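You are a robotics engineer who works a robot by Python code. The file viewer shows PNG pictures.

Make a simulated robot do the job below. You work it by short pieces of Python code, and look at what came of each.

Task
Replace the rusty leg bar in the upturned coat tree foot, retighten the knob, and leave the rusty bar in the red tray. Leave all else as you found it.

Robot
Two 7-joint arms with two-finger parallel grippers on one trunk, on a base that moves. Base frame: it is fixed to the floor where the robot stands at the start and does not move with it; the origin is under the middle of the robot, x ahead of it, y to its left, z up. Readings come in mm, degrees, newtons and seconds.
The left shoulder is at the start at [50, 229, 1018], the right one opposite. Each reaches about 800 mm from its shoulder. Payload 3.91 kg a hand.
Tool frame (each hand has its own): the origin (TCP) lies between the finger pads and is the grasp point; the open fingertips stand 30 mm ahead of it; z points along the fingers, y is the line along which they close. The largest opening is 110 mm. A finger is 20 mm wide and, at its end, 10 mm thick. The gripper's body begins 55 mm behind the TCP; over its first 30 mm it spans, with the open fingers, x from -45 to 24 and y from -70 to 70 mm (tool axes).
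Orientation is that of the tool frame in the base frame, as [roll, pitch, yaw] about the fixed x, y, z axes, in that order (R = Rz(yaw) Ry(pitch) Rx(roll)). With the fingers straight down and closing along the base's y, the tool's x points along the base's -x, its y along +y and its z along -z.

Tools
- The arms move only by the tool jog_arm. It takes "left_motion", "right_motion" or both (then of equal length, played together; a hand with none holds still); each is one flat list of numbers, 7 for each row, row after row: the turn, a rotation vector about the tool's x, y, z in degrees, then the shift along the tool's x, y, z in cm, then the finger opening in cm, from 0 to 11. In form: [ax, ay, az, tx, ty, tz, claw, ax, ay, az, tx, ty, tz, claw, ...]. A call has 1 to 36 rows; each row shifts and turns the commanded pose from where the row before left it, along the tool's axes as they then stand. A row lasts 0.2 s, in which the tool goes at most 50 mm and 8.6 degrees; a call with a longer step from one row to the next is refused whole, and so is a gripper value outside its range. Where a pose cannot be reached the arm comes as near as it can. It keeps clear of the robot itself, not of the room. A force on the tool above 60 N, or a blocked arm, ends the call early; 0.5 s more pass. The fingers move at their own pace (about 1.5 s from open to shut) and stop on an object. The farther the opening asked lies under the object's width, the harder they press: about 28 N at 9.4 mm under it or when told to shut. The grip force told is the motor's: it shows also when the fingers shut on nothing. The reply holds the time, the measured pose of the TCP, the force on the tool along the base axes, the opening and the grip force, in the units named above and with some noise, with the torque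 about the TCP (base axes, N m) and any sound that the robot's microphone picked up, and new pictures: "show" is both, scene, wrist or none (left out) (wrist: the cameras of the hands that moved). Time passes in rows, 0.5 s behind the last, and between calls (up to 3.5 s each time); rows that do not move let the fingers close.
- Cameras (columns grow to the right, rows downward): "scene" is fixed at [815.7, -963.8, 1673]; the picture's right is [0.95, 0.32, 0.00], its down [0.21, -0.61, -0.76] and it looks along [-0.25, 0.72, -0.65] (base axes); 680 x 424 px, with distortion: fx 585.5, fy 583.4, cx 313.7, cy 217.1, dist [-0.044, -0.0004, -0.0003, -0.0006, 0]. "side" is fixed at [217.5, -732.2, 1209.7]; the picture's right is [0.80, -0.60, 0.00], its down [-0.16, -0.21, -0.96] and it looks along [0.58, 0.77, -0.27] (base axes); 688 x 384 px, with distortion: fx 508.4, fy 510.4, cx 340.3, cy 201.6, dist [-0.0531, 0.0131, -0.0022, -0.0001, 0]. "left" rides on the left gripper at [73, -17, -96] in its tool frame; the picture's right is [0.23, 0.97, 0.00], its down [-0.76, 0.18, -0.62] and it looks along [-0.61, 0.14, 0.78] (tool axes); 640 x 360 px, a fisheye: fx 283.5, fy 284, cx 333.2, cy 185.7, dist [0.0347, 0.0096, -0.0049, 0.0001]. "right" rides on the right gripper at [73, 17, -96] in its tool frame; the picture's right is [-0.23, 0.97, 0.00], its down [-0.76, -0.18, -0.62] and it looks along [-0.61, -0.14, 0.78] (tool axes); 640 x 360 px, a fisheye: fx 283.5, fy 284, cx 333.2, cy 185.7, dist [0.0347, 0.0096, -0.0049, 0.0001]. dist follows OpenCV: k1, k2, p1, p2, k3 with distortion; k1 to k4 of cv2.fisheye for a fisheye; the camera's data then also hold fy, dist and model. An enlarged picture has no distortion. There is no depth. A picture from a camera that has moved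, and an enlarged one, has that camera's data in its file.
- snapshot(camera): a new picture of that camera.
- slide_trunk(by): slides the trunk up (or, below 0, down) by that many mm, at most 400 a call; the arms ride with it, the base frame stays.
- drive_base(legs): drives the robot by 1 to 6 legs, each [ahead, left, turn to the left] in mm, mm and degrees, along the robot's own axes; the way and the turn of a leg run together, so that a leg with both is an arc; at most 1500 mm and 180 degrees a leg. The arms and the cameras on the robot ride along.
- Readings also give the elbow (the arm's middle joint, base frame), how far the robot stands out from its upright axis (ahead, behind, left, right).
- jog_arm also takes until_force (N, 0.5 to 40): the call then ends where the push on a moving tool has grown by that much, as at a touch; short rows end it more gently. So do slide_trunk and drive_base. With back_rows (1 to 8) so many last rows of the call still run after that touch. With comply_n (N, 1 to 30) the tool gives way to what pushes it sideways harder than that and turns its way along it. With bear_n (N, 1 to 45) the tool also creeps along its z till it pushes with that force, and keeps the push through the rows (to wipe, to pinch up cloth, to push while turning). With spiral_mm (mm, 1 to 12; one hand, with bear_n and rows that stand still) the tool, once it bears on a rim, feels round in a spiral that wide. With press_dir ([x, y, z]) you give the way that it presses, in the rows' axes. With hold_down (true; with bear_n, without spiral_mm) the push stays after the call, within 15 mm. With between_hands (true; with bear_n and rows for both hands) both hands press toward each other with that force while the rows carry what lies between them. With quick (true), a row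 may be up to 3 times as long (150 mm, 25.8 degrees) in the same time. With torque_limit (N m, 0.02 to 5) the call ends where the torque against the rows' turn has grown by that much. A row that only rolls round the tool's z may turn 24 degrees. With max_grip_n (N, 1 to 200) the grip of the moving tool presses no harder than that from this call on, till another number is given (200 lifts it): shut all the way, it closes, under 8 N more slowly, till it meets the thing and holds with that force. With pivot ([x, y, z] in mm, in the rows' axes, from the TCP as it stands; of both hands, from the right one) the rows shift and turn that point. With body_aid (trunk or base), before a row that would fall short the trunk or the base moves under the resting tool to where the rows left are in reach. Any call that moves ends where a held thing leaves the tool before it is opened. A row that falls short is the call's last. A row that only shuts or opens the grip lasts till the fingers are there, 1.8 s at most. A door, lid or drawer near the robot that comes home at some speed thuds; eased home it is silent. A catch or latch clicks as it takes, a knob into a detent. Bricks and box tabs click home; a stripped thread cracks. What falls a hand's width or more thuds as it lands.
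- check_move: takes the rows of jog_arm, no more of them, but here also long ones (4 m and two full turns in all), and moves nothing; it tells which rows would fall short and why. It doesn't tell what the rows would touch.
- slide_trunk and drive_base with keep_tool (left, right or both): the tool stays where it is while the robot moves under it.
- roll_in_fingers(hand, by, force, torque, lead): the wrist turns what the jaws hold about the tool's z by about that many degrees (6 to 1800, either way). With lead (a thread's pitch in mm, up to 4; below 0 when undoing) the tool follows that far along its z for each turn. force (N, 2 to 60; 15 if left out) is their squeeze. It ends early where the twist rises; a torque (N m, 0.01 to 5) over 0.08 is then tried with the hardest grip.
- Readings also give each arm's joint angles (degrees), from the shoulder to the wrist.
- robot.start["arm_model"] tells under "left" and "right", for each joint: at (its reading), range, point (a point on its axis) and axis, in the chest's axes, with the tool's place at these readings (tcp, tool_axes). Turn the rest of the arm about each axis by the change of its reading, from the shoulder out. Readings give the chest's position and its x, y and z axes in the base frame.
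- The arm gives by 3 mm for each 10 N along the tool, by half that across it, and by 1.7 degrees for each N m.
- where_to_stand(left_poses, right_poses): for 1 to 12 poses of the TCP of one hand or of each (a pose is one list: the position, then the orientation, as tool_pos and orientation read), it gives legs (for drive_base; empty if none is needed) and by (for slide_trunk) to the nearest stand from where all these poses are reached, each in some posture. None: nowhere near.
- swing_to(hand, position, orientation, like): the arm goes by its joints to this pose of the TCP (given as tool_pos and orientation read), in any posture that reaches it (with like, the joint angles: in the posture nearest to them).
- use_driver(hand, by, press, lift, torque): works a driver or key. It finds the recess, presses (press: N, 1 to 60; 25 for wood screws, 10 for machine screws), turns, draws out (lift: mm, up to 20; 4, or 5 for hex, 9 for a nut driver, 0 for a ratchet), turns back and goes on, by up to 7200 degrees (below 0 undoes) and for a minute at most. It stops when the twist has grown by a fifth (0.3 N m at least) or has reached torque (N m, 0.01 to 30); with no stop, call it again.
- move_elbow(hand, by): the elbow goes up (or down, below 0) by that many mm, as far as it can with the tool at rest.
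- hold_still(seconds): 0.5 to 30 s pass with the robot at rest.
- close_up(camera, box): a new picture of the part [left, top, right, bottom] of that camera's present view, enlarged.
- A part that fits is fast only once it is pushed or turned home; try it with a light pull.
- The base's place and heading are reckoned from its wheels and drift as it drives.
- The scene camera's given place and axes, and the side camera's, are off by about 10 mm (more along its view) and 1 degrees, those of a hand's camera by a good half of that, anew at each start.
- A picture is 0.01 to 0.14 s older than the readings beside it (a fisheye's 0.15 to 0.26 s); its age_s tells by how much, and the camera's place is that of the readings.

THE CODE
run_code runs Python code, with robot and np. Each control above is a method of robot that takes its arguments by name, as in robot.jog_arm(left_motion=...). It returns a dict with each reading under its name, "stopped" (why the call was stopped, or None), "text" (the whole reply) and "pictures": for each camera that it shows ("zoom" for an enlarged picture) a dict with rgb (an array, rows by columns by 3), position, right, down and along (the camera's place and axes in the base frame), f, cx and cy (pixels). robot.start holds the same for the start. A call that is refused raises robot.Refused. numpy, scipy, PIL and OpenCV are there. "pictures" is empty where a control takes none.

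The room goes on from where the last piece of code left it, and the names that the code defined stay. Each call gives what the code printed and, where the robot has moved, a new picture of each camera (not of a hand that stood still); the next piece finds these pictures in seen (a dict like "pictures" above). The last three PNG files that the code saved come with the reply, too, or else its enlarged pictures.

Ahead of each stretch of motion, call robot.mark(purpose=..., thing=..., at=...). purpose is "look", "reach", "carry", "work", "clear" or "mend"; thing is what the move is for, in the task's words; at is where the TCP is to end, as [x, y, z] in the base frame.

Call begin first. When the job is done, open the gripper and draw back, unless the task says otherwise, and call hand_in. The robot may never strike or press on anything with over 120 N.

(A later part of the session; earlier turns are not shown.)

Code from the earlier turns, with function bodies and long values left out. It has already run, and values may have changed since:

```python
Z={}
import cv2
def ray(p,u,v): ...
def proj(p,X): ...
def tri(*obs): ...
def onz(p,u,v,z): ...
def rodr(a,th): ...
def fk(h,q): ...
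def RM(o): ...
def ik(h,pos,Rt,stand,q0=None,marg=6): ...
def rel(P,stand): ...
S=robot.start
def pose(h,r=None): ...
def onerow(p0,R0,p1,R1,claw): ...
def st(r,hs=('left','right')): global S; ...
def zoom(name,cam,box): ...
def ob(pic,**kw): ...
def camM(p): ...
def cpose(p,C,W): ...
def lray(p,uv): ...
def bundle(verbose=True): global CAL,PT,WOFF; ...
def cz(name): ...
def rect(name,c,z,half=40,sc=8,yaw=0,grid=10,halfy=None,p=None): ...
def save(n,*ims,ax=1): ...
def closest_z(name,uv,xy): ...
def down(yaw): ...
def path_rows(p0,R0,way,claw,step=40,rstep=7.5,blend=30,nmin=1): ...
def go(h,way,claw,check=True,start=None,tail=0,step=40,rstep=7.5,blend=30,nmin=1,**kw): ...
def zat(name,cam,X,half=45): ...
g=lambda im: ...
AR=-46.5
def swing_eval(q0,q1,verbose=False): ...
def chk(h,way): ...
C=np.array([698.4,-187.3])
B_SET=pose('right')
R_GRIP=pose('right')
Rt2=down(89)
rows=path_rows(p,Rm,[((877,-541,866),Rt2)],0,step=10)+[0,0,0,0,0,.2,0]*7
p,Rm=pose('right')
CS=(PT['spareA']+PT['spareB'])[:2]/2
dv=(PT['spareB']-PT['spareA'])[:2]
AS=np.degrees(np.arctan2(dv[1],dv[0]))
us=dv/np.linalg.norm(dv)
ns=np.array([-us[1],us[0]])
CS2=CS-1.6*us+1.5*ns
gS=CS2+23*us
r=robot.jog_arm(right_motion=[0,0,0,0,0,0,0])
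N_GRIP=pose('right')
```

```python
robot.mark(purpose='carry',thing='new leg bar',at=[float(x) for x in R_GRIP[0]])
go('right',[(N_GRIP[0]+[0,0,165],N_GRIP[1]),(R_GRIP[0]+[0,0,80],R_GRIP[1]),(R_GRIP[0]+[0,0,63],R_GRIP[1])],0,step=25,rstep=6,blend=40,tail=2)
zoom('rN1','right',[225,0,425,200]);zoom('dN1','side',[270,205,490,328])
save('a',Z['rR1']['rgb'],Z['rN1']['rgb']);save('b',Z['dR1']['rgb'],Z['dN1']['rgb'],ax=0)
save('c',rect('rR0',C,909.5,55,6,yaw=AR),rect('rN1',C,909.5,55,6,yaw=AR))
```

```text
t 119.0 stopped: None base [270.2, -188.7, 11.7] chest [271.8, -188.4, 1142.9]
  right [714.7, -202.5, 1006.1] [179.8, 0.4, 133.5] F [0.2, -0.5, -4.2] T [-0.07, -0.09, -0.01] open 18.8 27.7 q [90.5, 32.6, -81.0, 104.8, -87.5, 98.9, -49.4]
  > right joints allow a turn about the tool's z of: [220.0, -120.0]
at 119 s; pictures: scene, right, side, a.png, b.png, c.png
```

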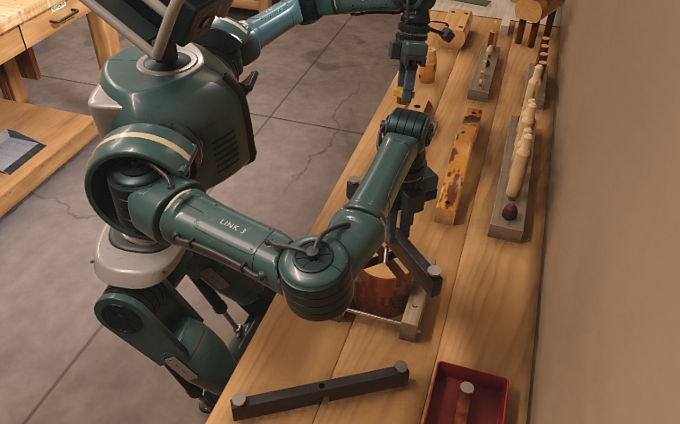

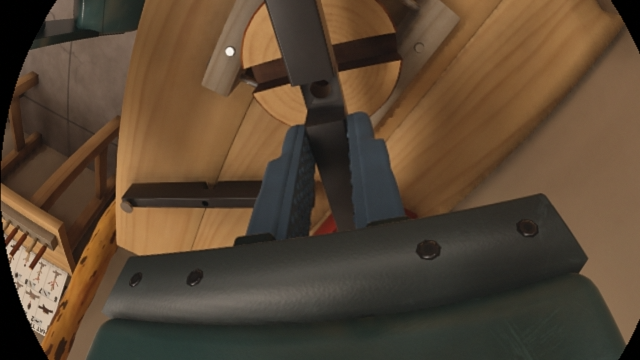

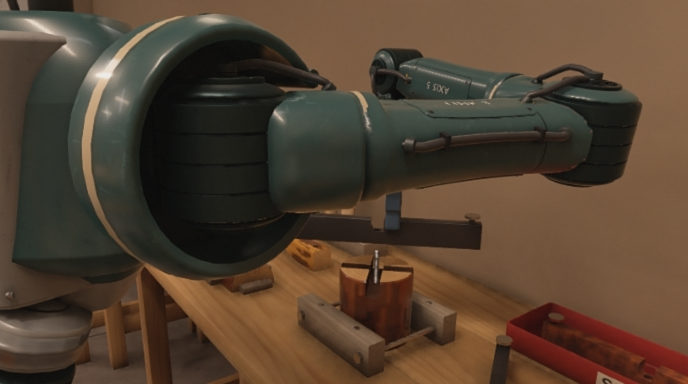

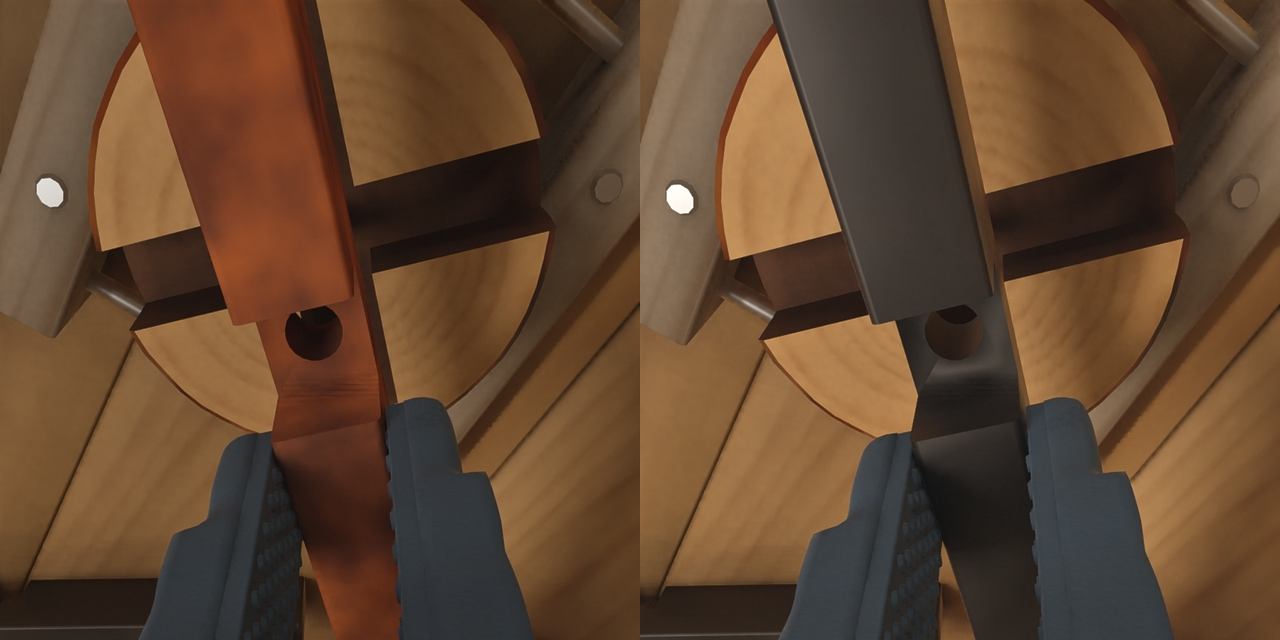

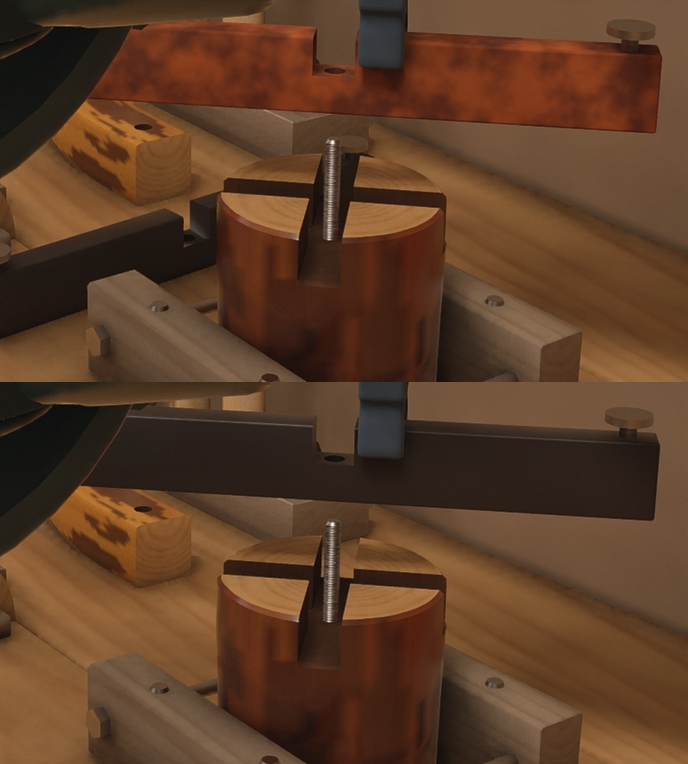

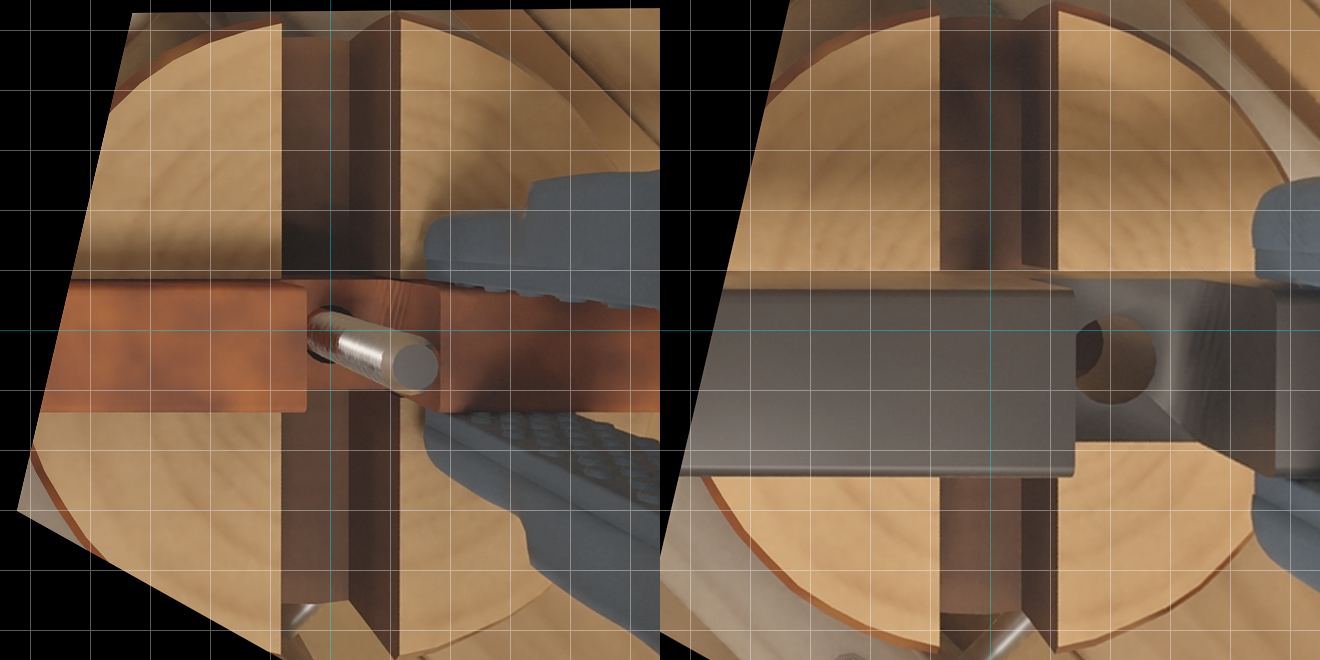

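```python
go('right',[(R_GRIP[0]+[0,0,56],R_GRIP[1]),(R_GRIP[0]+[0,0,30],R_GRIP[1])],0,step=3,blend=2,until_force=5,tail=2)
if S['stopped'] is None:
    go('right',[(R_GRIP[0]+[0,0,26.5],R_GRIP[1]),(R_GRIP[0]+[0,0,-2],R_GRIP[1])],0,step=3,blend=1,until_force=6,tail=2)
zoom('rN2','right',[225,0,425,200]);zoom('dN2','side',[270,205,490,328])
save('a',Z['rR0']['rgb'],Z['rN2']['rgb']);save('b',Z['dR0']['rgb'],Z['dN2']['rgb'],ax=0)
```

```text
t 122.2 stopped: None base [270.2, -188.7, 11.7] chest [271.8, -188.3, 1142.9]
  right [715.6, -205.0, 972.8] [180.0, 0.3, 133.6] F [-0.4, 0.1, -4.3] T [-0.07, -0.03, -0.01] open 18.8 27.8 q [87.2, 33.4, -83.0, 105.8, -91.1, 96.0, -49.7]
  > right joints allow a turn about the tool's z of: [220.0, -120.0]
t 123.8 stopped: stopped in row 6 (right hand): the force on the tool changed by as much as was asked; the commanded pose now lies on the row's line, as far along as the tool got base [270.2, -188.7, 11.7] chest [271.6, -188.4, 1142.8]
  right [714.1, -203.0, 966.3] [179.8, 0.3, 133.5] F [1.2, -0.5, -2.1] T [-0.06, -0.04, -0.01] open 18.8 28.1 q [86.5, 33.3, -83.4, 105.9, -91.9, 95.3, -49.5]
  > right joints allow a turn about the tool's z of: [220.0, -120.0]
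  > stopped in row 6 (right hand): the force on the tool changed by as much as was asked; the commanded pose now lies on the row's line, as far along as the tool got
at 124 s; pictures: scene, right, side, a.png, b.png
```

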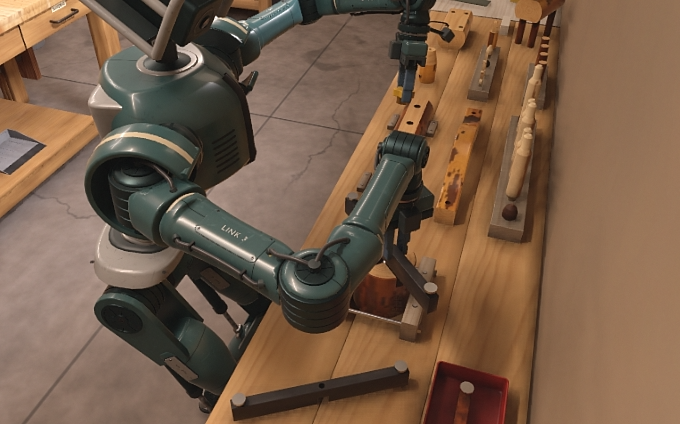

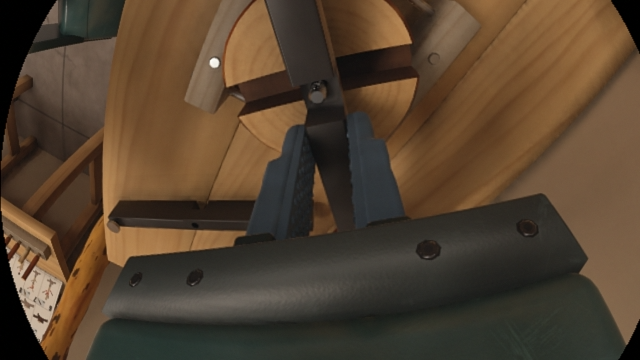

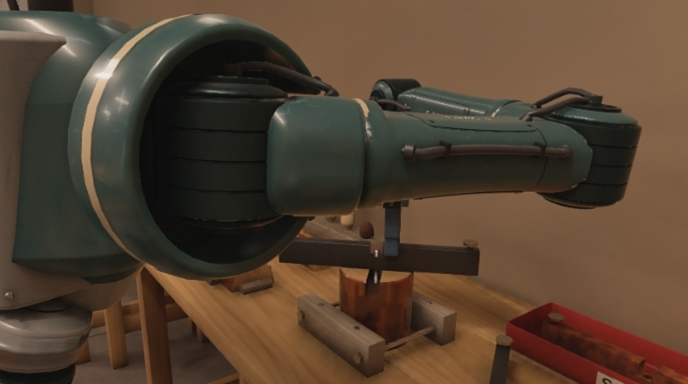

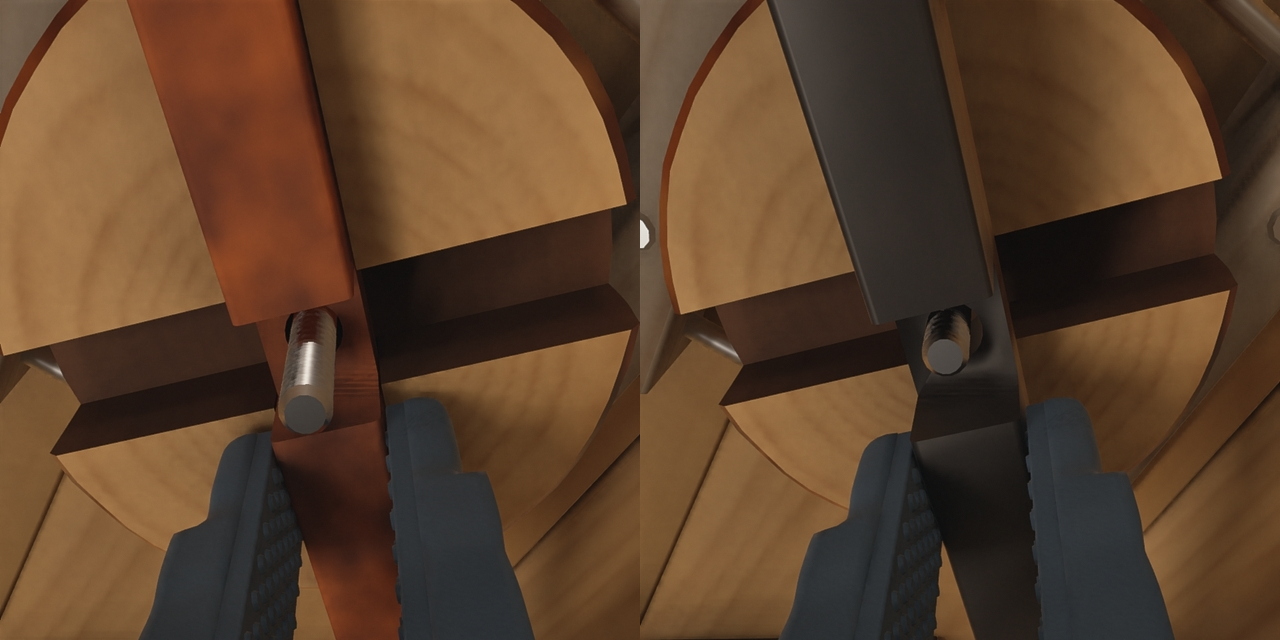

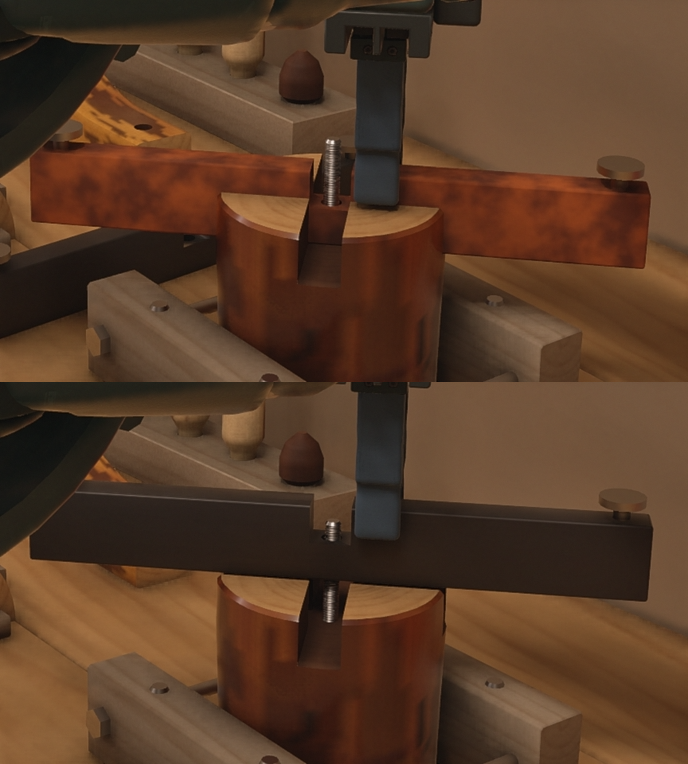

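```python
def corners(name,uvs,z=909.3,win=6):
    g=cv2.cvtColor(Z[name]['rgb'],cv2.COLOR_RGB2GRAY)
    pts=np.array(uvs,np.float32).reshape(-1,1,2)
    tp,tR=Z[name]['tool'];W_=np.array([onz(cz(name),*uv,z) for uv in pts[:,0]])
    T=(W_-tp)@tR
    c=T.mean(0);d=(T[0]+T[1]-T[2]-T[3])/2
    print(name,'world',W_.mean(0),'tool',c,'len',np.linalg.norm(d).round(2),'yaw',np.degrees(np.arctan2(d[0],d[1])).round(2))
corners('rR0',[(627,204),(633,330),(56,456),(4,356)])
corners('rN2',[(581,178),(587,290),(85,405),(38,314)])
corners('rN1',[(533,145),(545,238),(128,339),(89,260)])
zoom('rN2c','right',[288,60,353,125])
im=(255*(Z['rN2c']['rgb']/255.)**.55).astype(np.uint8);save('a',im)
zoom('lN2','left',[490,130,560,200]);save('b',(255*(Z['lN2']['rgb']/255.)**.6).astype(np.uint8))
```

```text
rR0 world [ 698.9  -189.48  909.3 ] tool [21.44 -1.49 32.79] len 105.96 yaw -0.21
rN2 world [ 699.39 -188.86  909.3 ] tool [20.68 -1.14 56.89] len 105.63 yaw -0.1
rN1 world [ 699.79 -188.11  909.3 ] tool [21.38 -1.24 96.65] len 105.31 yaw -0.09
at 124 s; pictures: a.png, b.png
```

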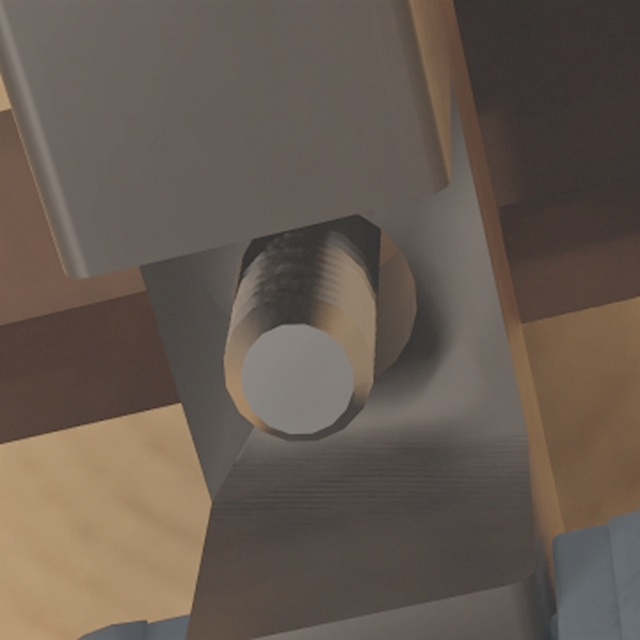

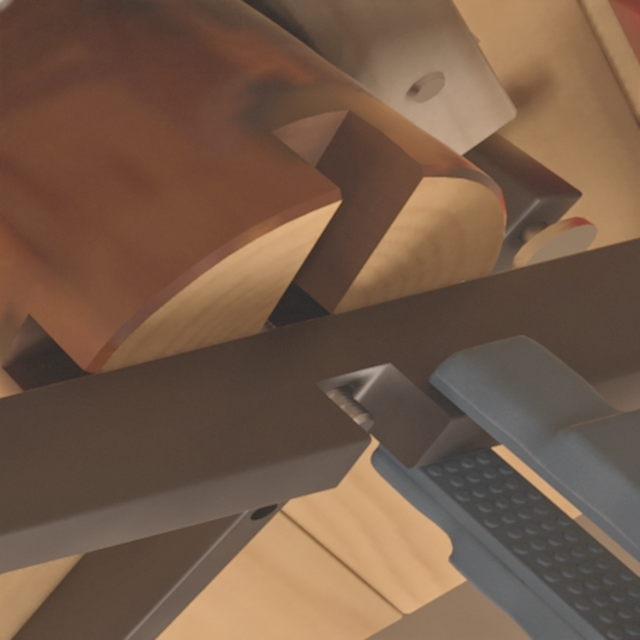

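```python
rows=[0,0,0,-.03,-.06,0,0, 0,0,0,-.01,-.02,.05,0, 0,0,0,0,0,.1,0, 0,0,0,0,0,.2,0]+[0,0,0,0,0,.3,0]*6+[0,0,0,0,0,.15,0]*4+[0]*14
r=robot.jog_arm(right_motion=rows,until_force=6);st(r,('right',))
zoom('rN3','right',[225,0,425,200]);zoom('dN3','side',[270,205,490,328])
save('a',Z['rR0']['rgb'],Z['rN3']['rgb']);save('b',Z['dR0']['rgb'],Z['dN3']['rgb'],ax=0)
```

```text
t 125.3 stopped: stopped in row 5 (right hand): the force on the tool changed by as much as was asked; the commanded pose now lies on the row's line, as far along as the tool got base [270.2, -188.7, 11.7] chest [271.6, -188.4, 1142.9]
  right [713.7, -203.4, 966.3] [179.7, 0.4, 133.6] F [0.0, -1.9, -2.8] T [0.0, -0.05, -0.02] open 18.8 27.9 q [86.5, 33.4, -83.3, 106.0, -91.8, 95.4, -49.5]
  > right joints allow a turn about the tool's z of: [220.0, -120.0]
  > stopped in row 5 (right hand): the force on the tool changed by as much as was asked; the commanded pose now lies on the row's line, as far along as the tool got
at 125 s; pictures: scene, side, a.png, b.png
```

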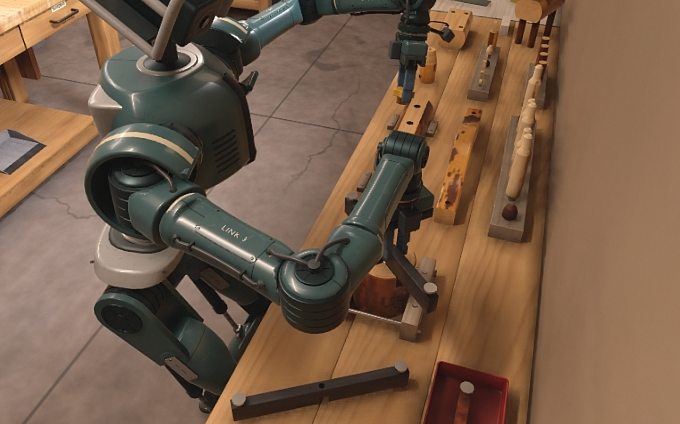

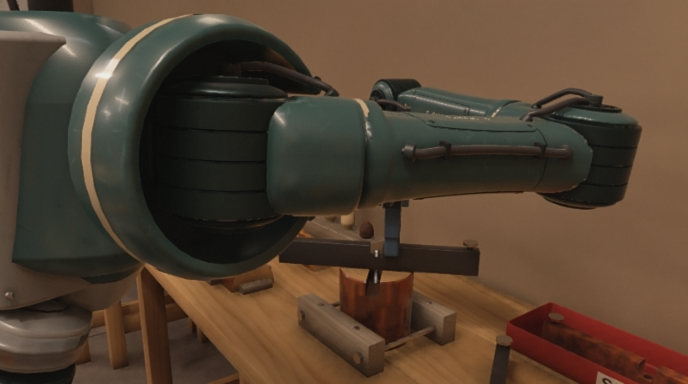

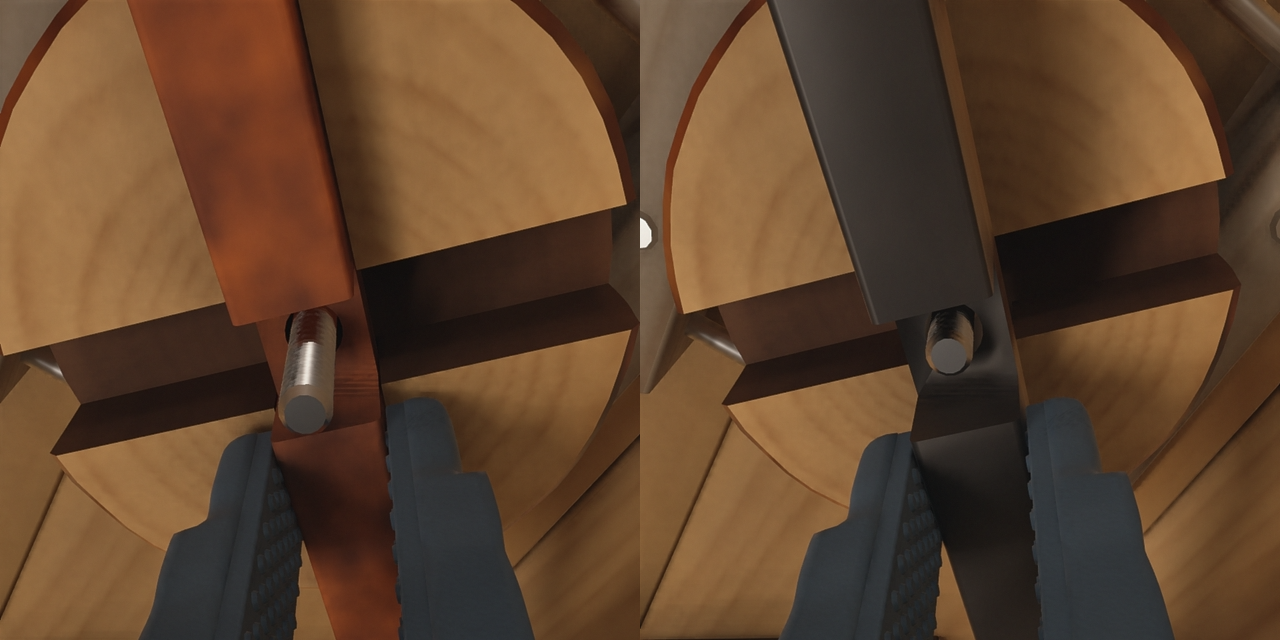

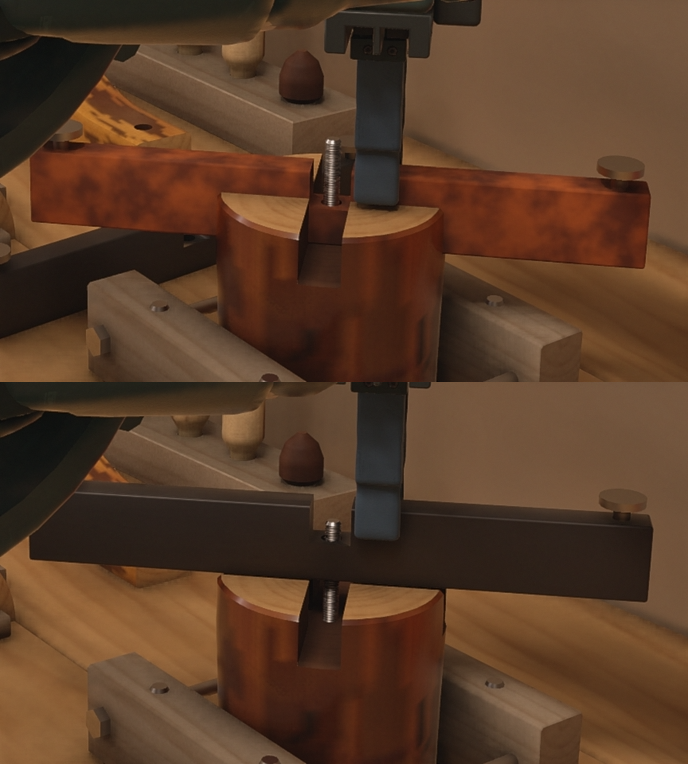

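```python
def br(im,g=.55): return (255*(im/255.)**g).astype(np.uint8)
zoom('t1','right',[295,0,360,65]);zoom('t2','right',[295,55,360,120])
save('a',br(Z['t1']['rgb']),br(Z['t2']['rgb']))
zoom('t3','side',[320,240,434,304]);zoom('t4','scene',[335,220,445,290])
save('b',br(Z['t3']['rgb']));save('c',br(Z['t4']['rgb']))
def subcorner(name,uvs,win=7):
    g=cv2.cvtColor(Z[name]['rgb'],cv2.COLOR_RGB2GRAY)
    return cv2.cornerSubPix(g,np.array(uvs,np.float32).reshape(-1,1,2),(win,win),(-1,-1),(3,40,.001))[:,0]
for n,uv in(('rR0',[(626,204),(632,330),(57,456),(5,356)]),('rN3',[(585,178),(591,290),(89,405),(43,314)])):
    u=subcorner(n,uv,3);print(u.ravel());corners(n,u,908.6)
```

```text
[626.34 203.64 630.77 329.05  55.99 455.35   3.45 355.35]
rR0 world [ 698.82 -189.69  908.6 ] tool [21.34 -1.69 33.49] len 106.29 yaw -0.19
[585.41 177.37 592.7  289.19  86.88 405.36  43.58 313.6 ]
rN3 world [ 699.74 -188.94  908.6 ] tool [20.5  -0.44 57.56] len 106.32 yaw -0.11
at 125 s; pictures: a.png, b.png, c.png
```

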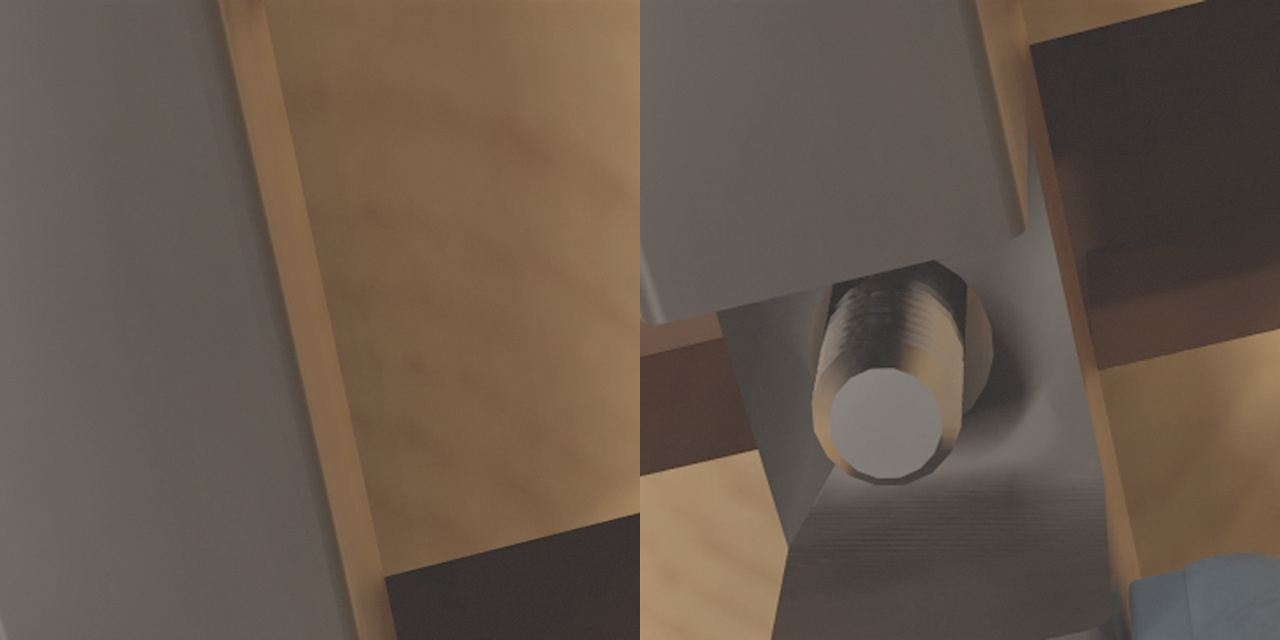

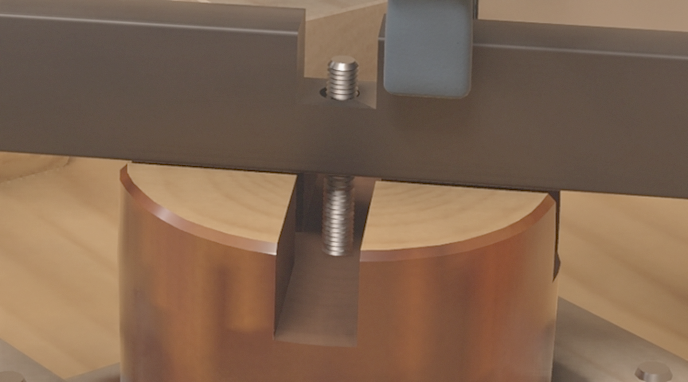

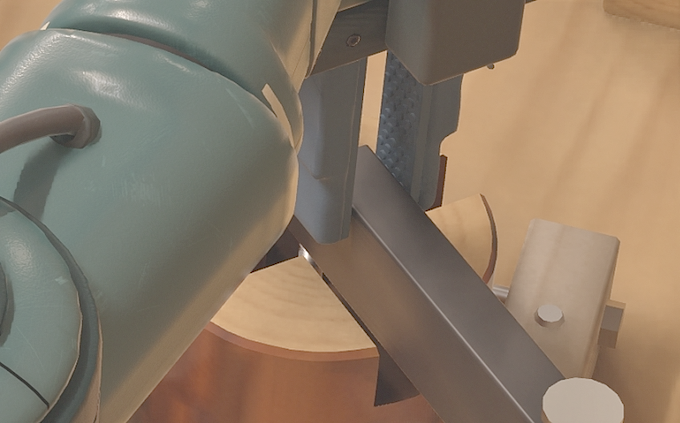

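```python
rows=[0,0,0,-.01,-.06,-.02,0, 0,0,0,0,-.03,.03,0, 0,0,0,0,0,.1,0, 0,0,0,0,0,.2,0]+[0,0,0,0,0,.3,0]*6+[0,0,0,0,0,.15,0]*4+[0]*14
r=robot.jog_arm(right_motion=rows,until_force=6);st(r,('right',))
zoom('rN4','right',[225,0,425,200]);zoom('dN4','side',[270,205,490,328])
save('a',Z['rR0']['rgb'],Z['rN4']['rgb']);save('b',Z['dR0']['rgb'],Z['dN4']['rgb'],ax=0)
```

```text
t 128.8 stopped: stopped in row 15 (right hand): the force on the tool changed by as much as was asked; the commanded pose now lies on the row's line, as far along as the tool got base [270.2, -188.7, 11.7] chest [271.7, -188.4, 1142.8]
  right [712.7, -204.4, 942.6] [179.8, -0.1, 133.7] F [0.5, -1.1, -3.0] T [0.01, 0.04, 0.01] open 18.8 27.8 q [84.1, 33.7, -84.8, 106.2, -94.3, 93.2, -49.6]
  > right joints allow a turn about the tool's z of: [220.0, -120.0]
  > stopped in row 15 (right hand): the force on the tool changed by as much as was asked; the commanded pose now lies on the row's line, as far along as the tool got
at 129 s; pictures: scene, right, side, a.png, b.png
```

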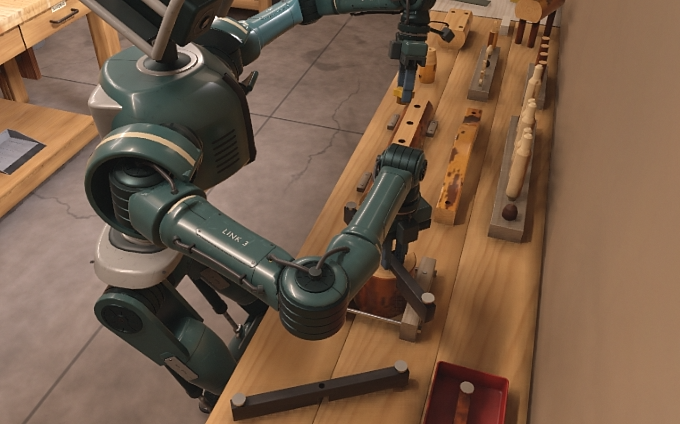

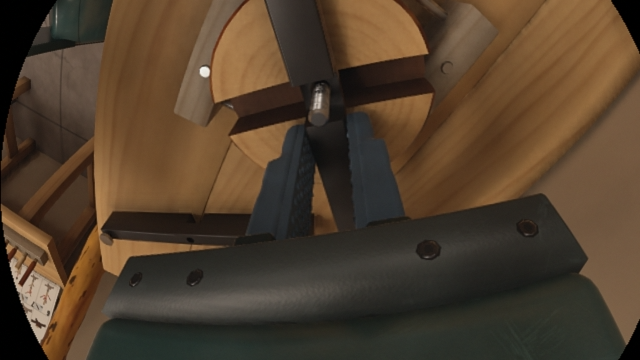

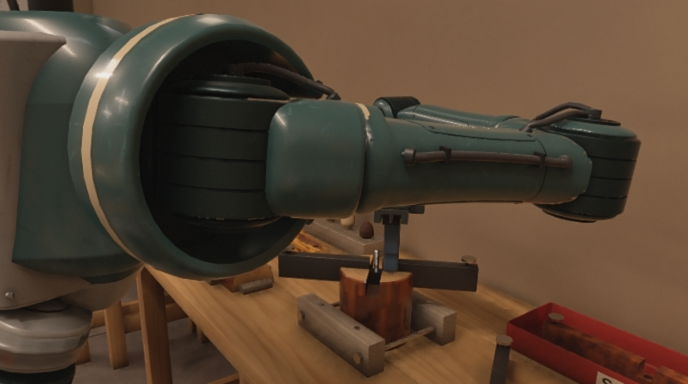

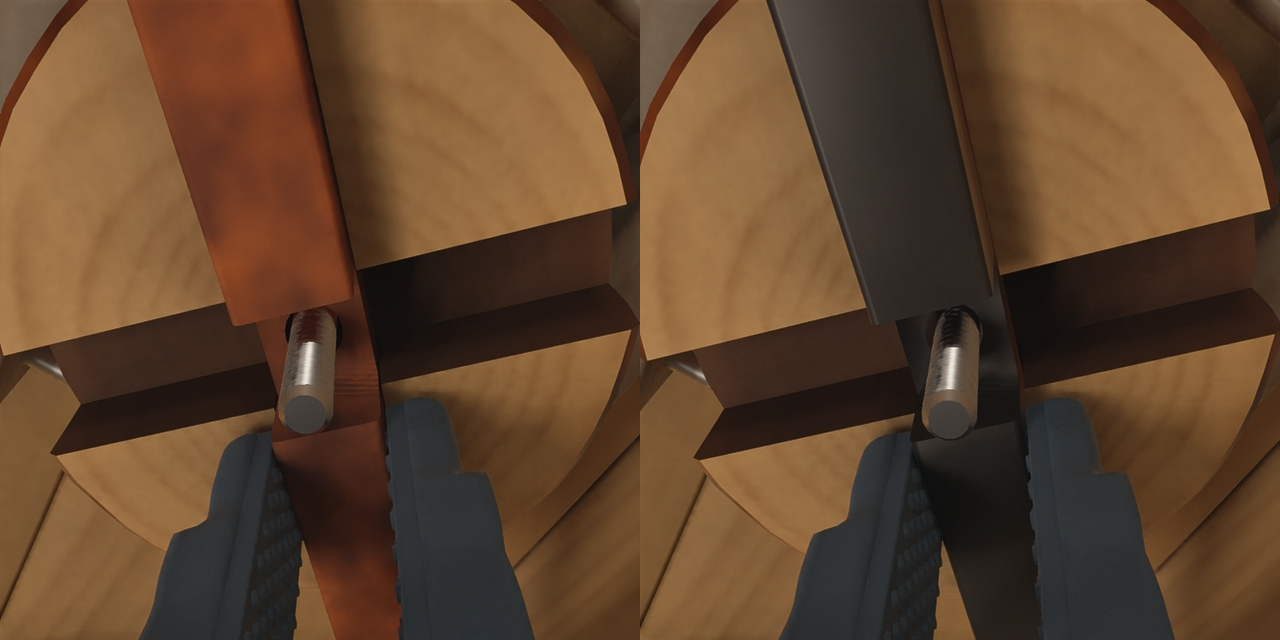

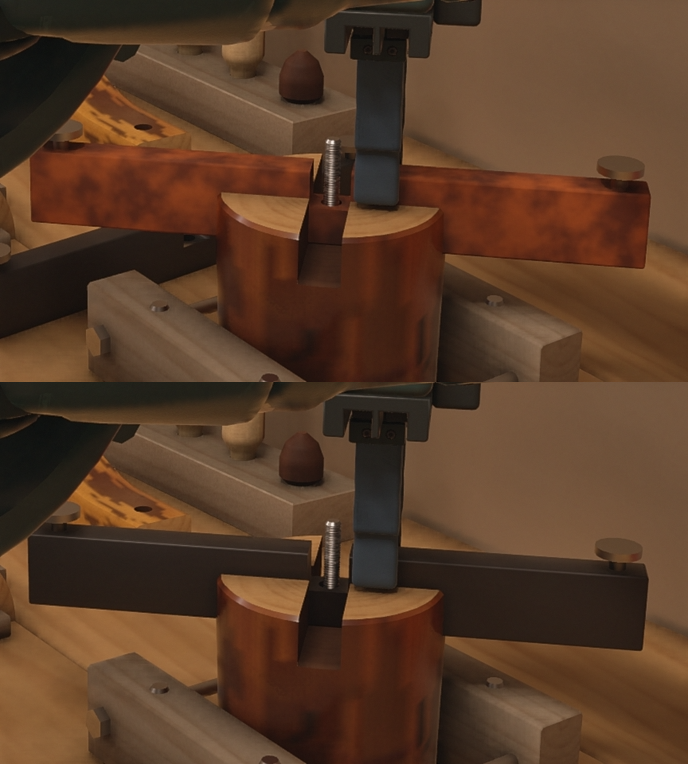

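```python
r=robot.jog_arm(right_motion=[0,0,0,-.05,.01,0,0, 0,0,0,-.04,.01,.02,0]);st(r,('right',))
zoom('rN5','right',[225,0,425,200]);zoom('dN5c','side',[318,215,432,279])
save('a',br(Z['rR0']['rgb'][200:500,160:460].repeat(2,0).repeat(2,1)),br(Z['rN5']['rgb'][200:500,160:460].repeat(2,0).repeat(2,1)));save('b',br(Z['dR0c']['rgb']),br(Z['dN5c']['rgb']),ax=0)
```

```text
t 129.6 stopped: None base [270.2, -188.7, 11.7] chest [271.7, -188.3, 1142.9]
  right [712.5, -203.9, 942.6] [179.8, -0.1, 133.7] F [0.6, 0.1, -3.4] T [0.03, 0.02, 0.04] open 18.8 28.2 q [84.0, 33.8, -84.8, 106.2, -94.4, 93.1, -49.8]
  > right joints allow a turn about the tool's z of: [220.0, -120.0]
at 130 s; pictures: scene, side, a.png, b.png
```

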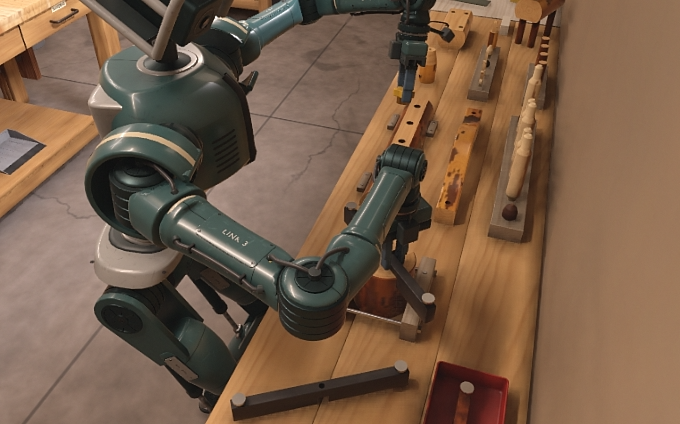

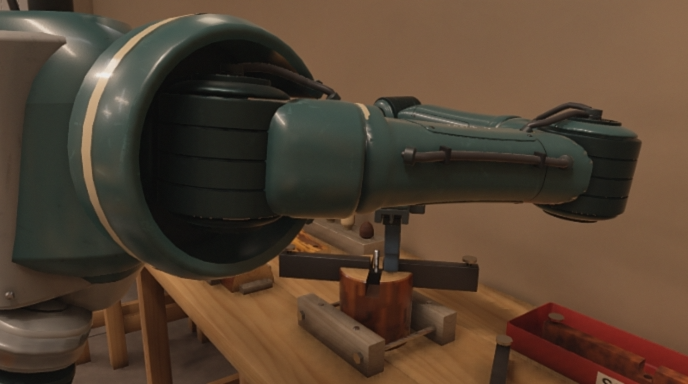

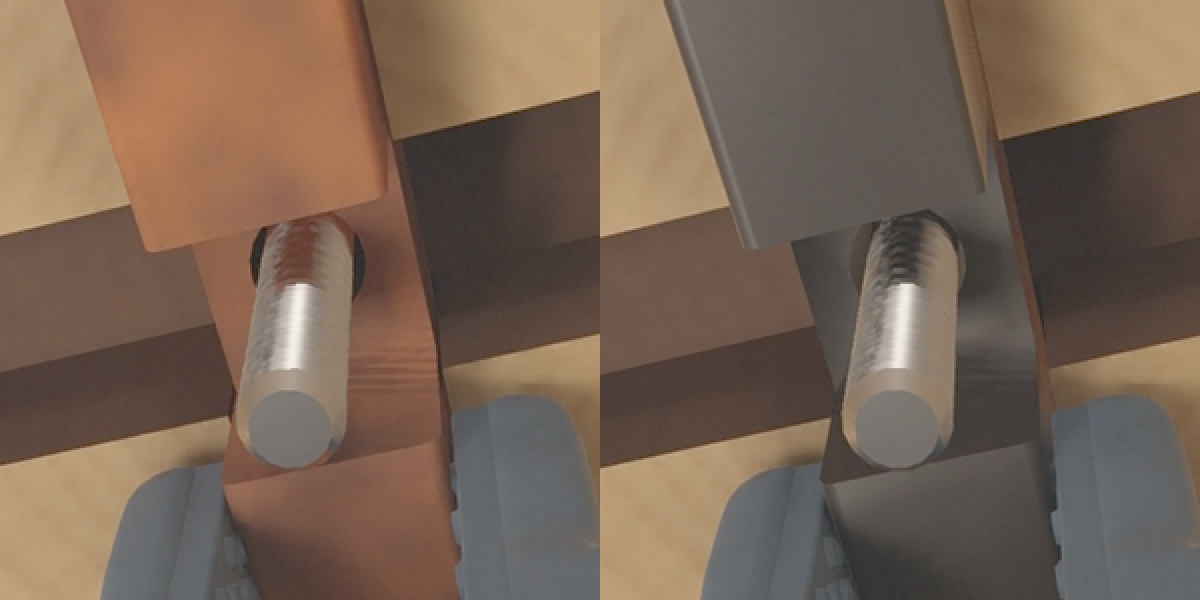

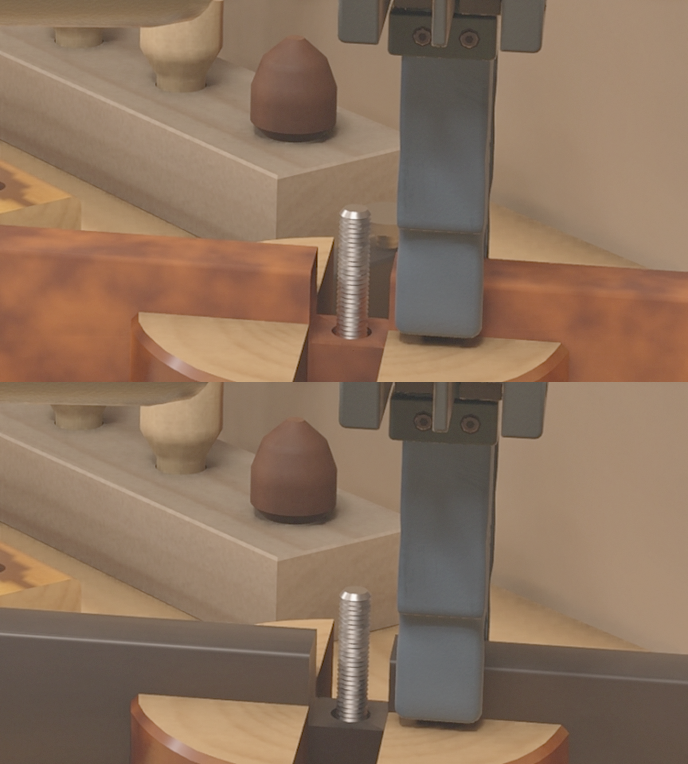

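```python
robot.mark(purpose='clear',thing='new leg bar',at=[712.5,-204,942])
r=robot.jog_arm(right_motion=[0,0,0,0,0,0,3.6]);st(r,('right',))
zoom('rN6','right',[225,0,425,200]);zoom('dN6c','side',[318,215,432,279])
p,Rm=pose('right')
robot.mark(purpose='reach',thing='black leg bar',at=[float(x) for x in B_SET[0]])
go('right',[(p+[0,0,62],Rm),((678,-415,1000),down(200)),(B_SET[0]+[0,0,70],B_SET[1]),(B_SET[0]+[0,0,22],B_SET[1])],36,step=35,blend=40)
zoom('rB4','right',[225,0,425,200])
ASB=31.7;usb=np.array([np.cos(np.radians(ASB)),np.sin(np.radians(ASB))]);CB=B_SET[0][:2]-22.5*usb
save('a',rect('rB3',CB,839,50,7,yaw=ASB,halfy=25),rect('rB4',CB,839,50,7,yaw=ASB,halfy=25),ax=0)
zoom('dN7','side',[270,205,490,328]);save('b',br(Z['dN6c']['rgb']),br(Z['dN7']['rgb']),ax=0)
```

```text
t 130.2 stopped: None base [270.2, -188.7, 11.7] chest [271.6, -188.3, 1143.0]
  right [712.7, -203.8, 942.8] [180.0, 0.1, 133.5] F [0.7, -0.3, -0.3] T [-0.02, 0.02, 0.01] open 35.7 0.0 q [84.0, 33.8, -84.8, 106.1, -94.4, 93.1, -49.8]
  > right joints allow a turn about the tool's z of: [220.0, -120.0]
t 133.9 stopped: None base [270.2, -188.7, 11.7] chest [271.5, -188.3, 1142.9]
  right [676.1, -430.2, 876.0] [179.7, 0.0, -148.2] F [-0.3, 0.6, 0.1] T [0.0, -0.05, 0.0] open 35.7 0.0 q [72.1, 77.4, -86.3, 124.6, -100.9, 80.7, -152.1]
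  > right joints allow a turn about the tool's z of: [320.0, -20.0]
at 134 s; pictures: scene, right, side, a.png, b.png
```

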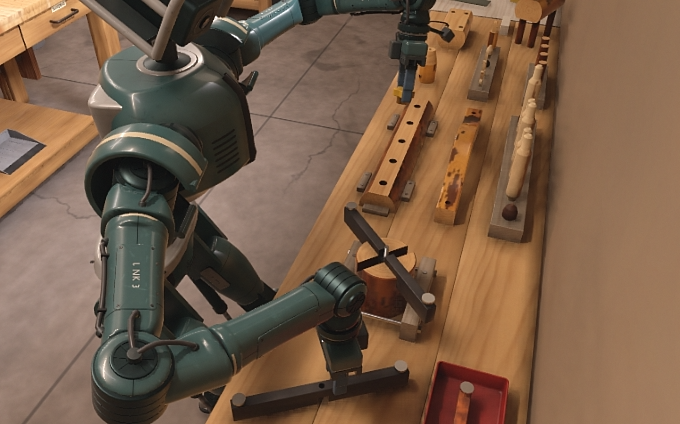

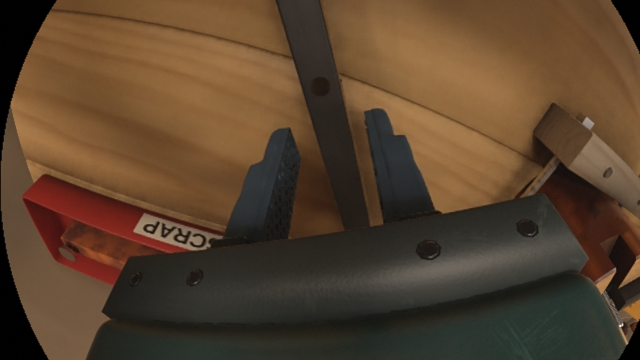

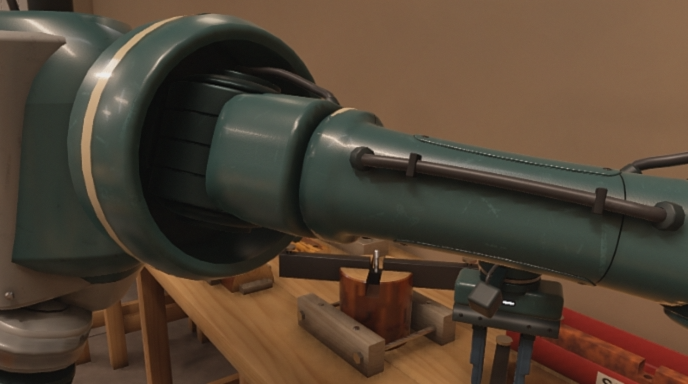

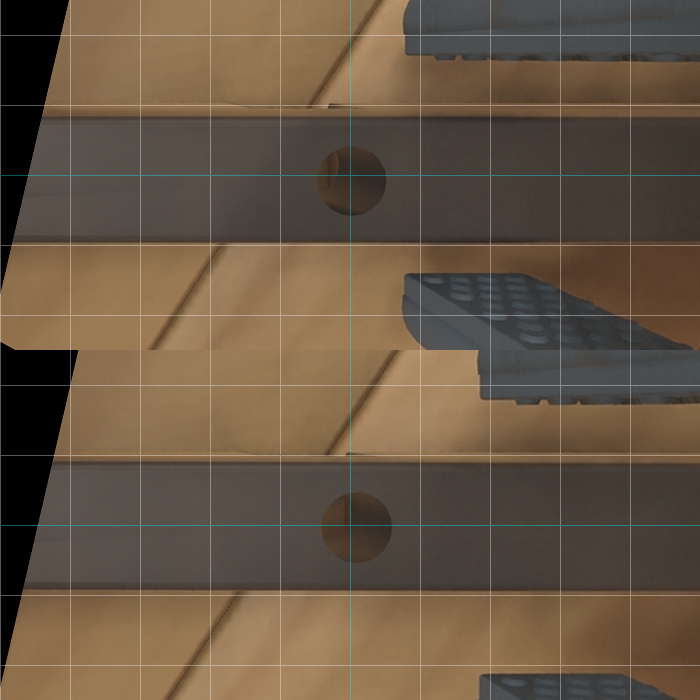

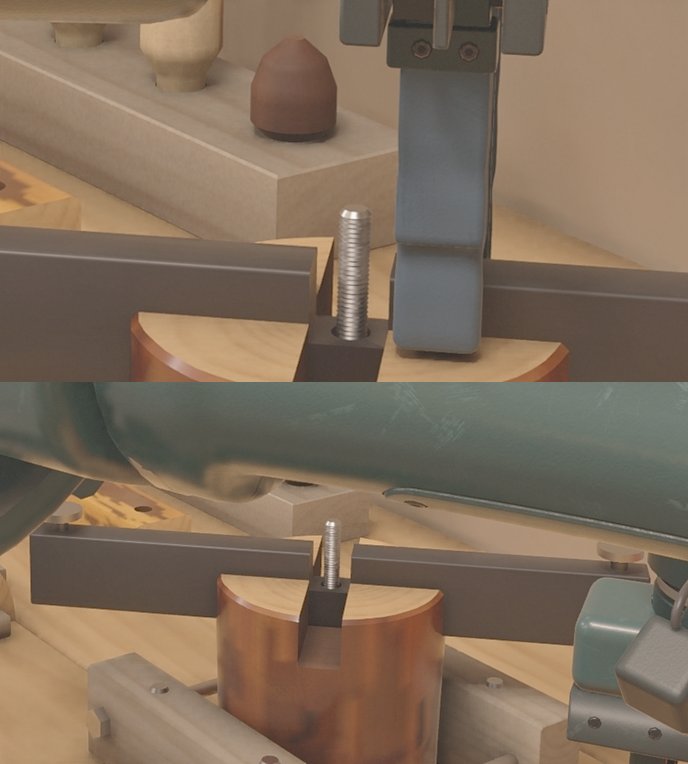

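```python
p,Rm=pose('right');ps=.4*p+.6*(B_SET[0]+[0,0,22])
go('right',[(B_SET[0]+[*(0.8*usb),0],B_SET[1])],(36,28),start=(ps,Rm),step=10,until_force=8)
assert S['stopped'] is None
r=robot.jog_arm(right_motion=[0,0,0,0,0,0,0]);st(r,('right',))
B_G2=pose('right')
zoom('rB5','right',[225,0,425,200]);save('a',br(Z['rB1']['rgb']),br(Z['rB5']['rgb']))
```

```text
t 135.4 stopped: None base [270.2, -188.7, 11.7] chest [271.6, -188.3, 1142.8]
  right [676.2, -430.0, 855.9] [179.7, 0.1, -148.2] F [0.7, -0.7, -0.3] T [-0.03, 0.0, 0.01] open 27.6 0.0 q [69.6, 76.4, -87.5, 123.3, -103.4, 78.0, -151.9]
  > right joints allow a turn about the tool's z of: [320.0, -20.0]
t 136.2 stopped: None base [270.2, -188.7, 11.7] chest [271.6, -188.3, 1142.8]
  right [676.2, -430.1, 856.0] [179.7, 0.2, -148.2] F [-0.5, -0.9, -0.1] T [-0.04, -0.02, -0.03] open 18.7 27.8 q [69.6, 76.4, -87.5, 123.4, -103.5, 78.0, -151.8]
  > right joints allow a turn about the tool's z of: [320.0, -20.0]
at 136 s; pictures: scene, right, side, a.png
```

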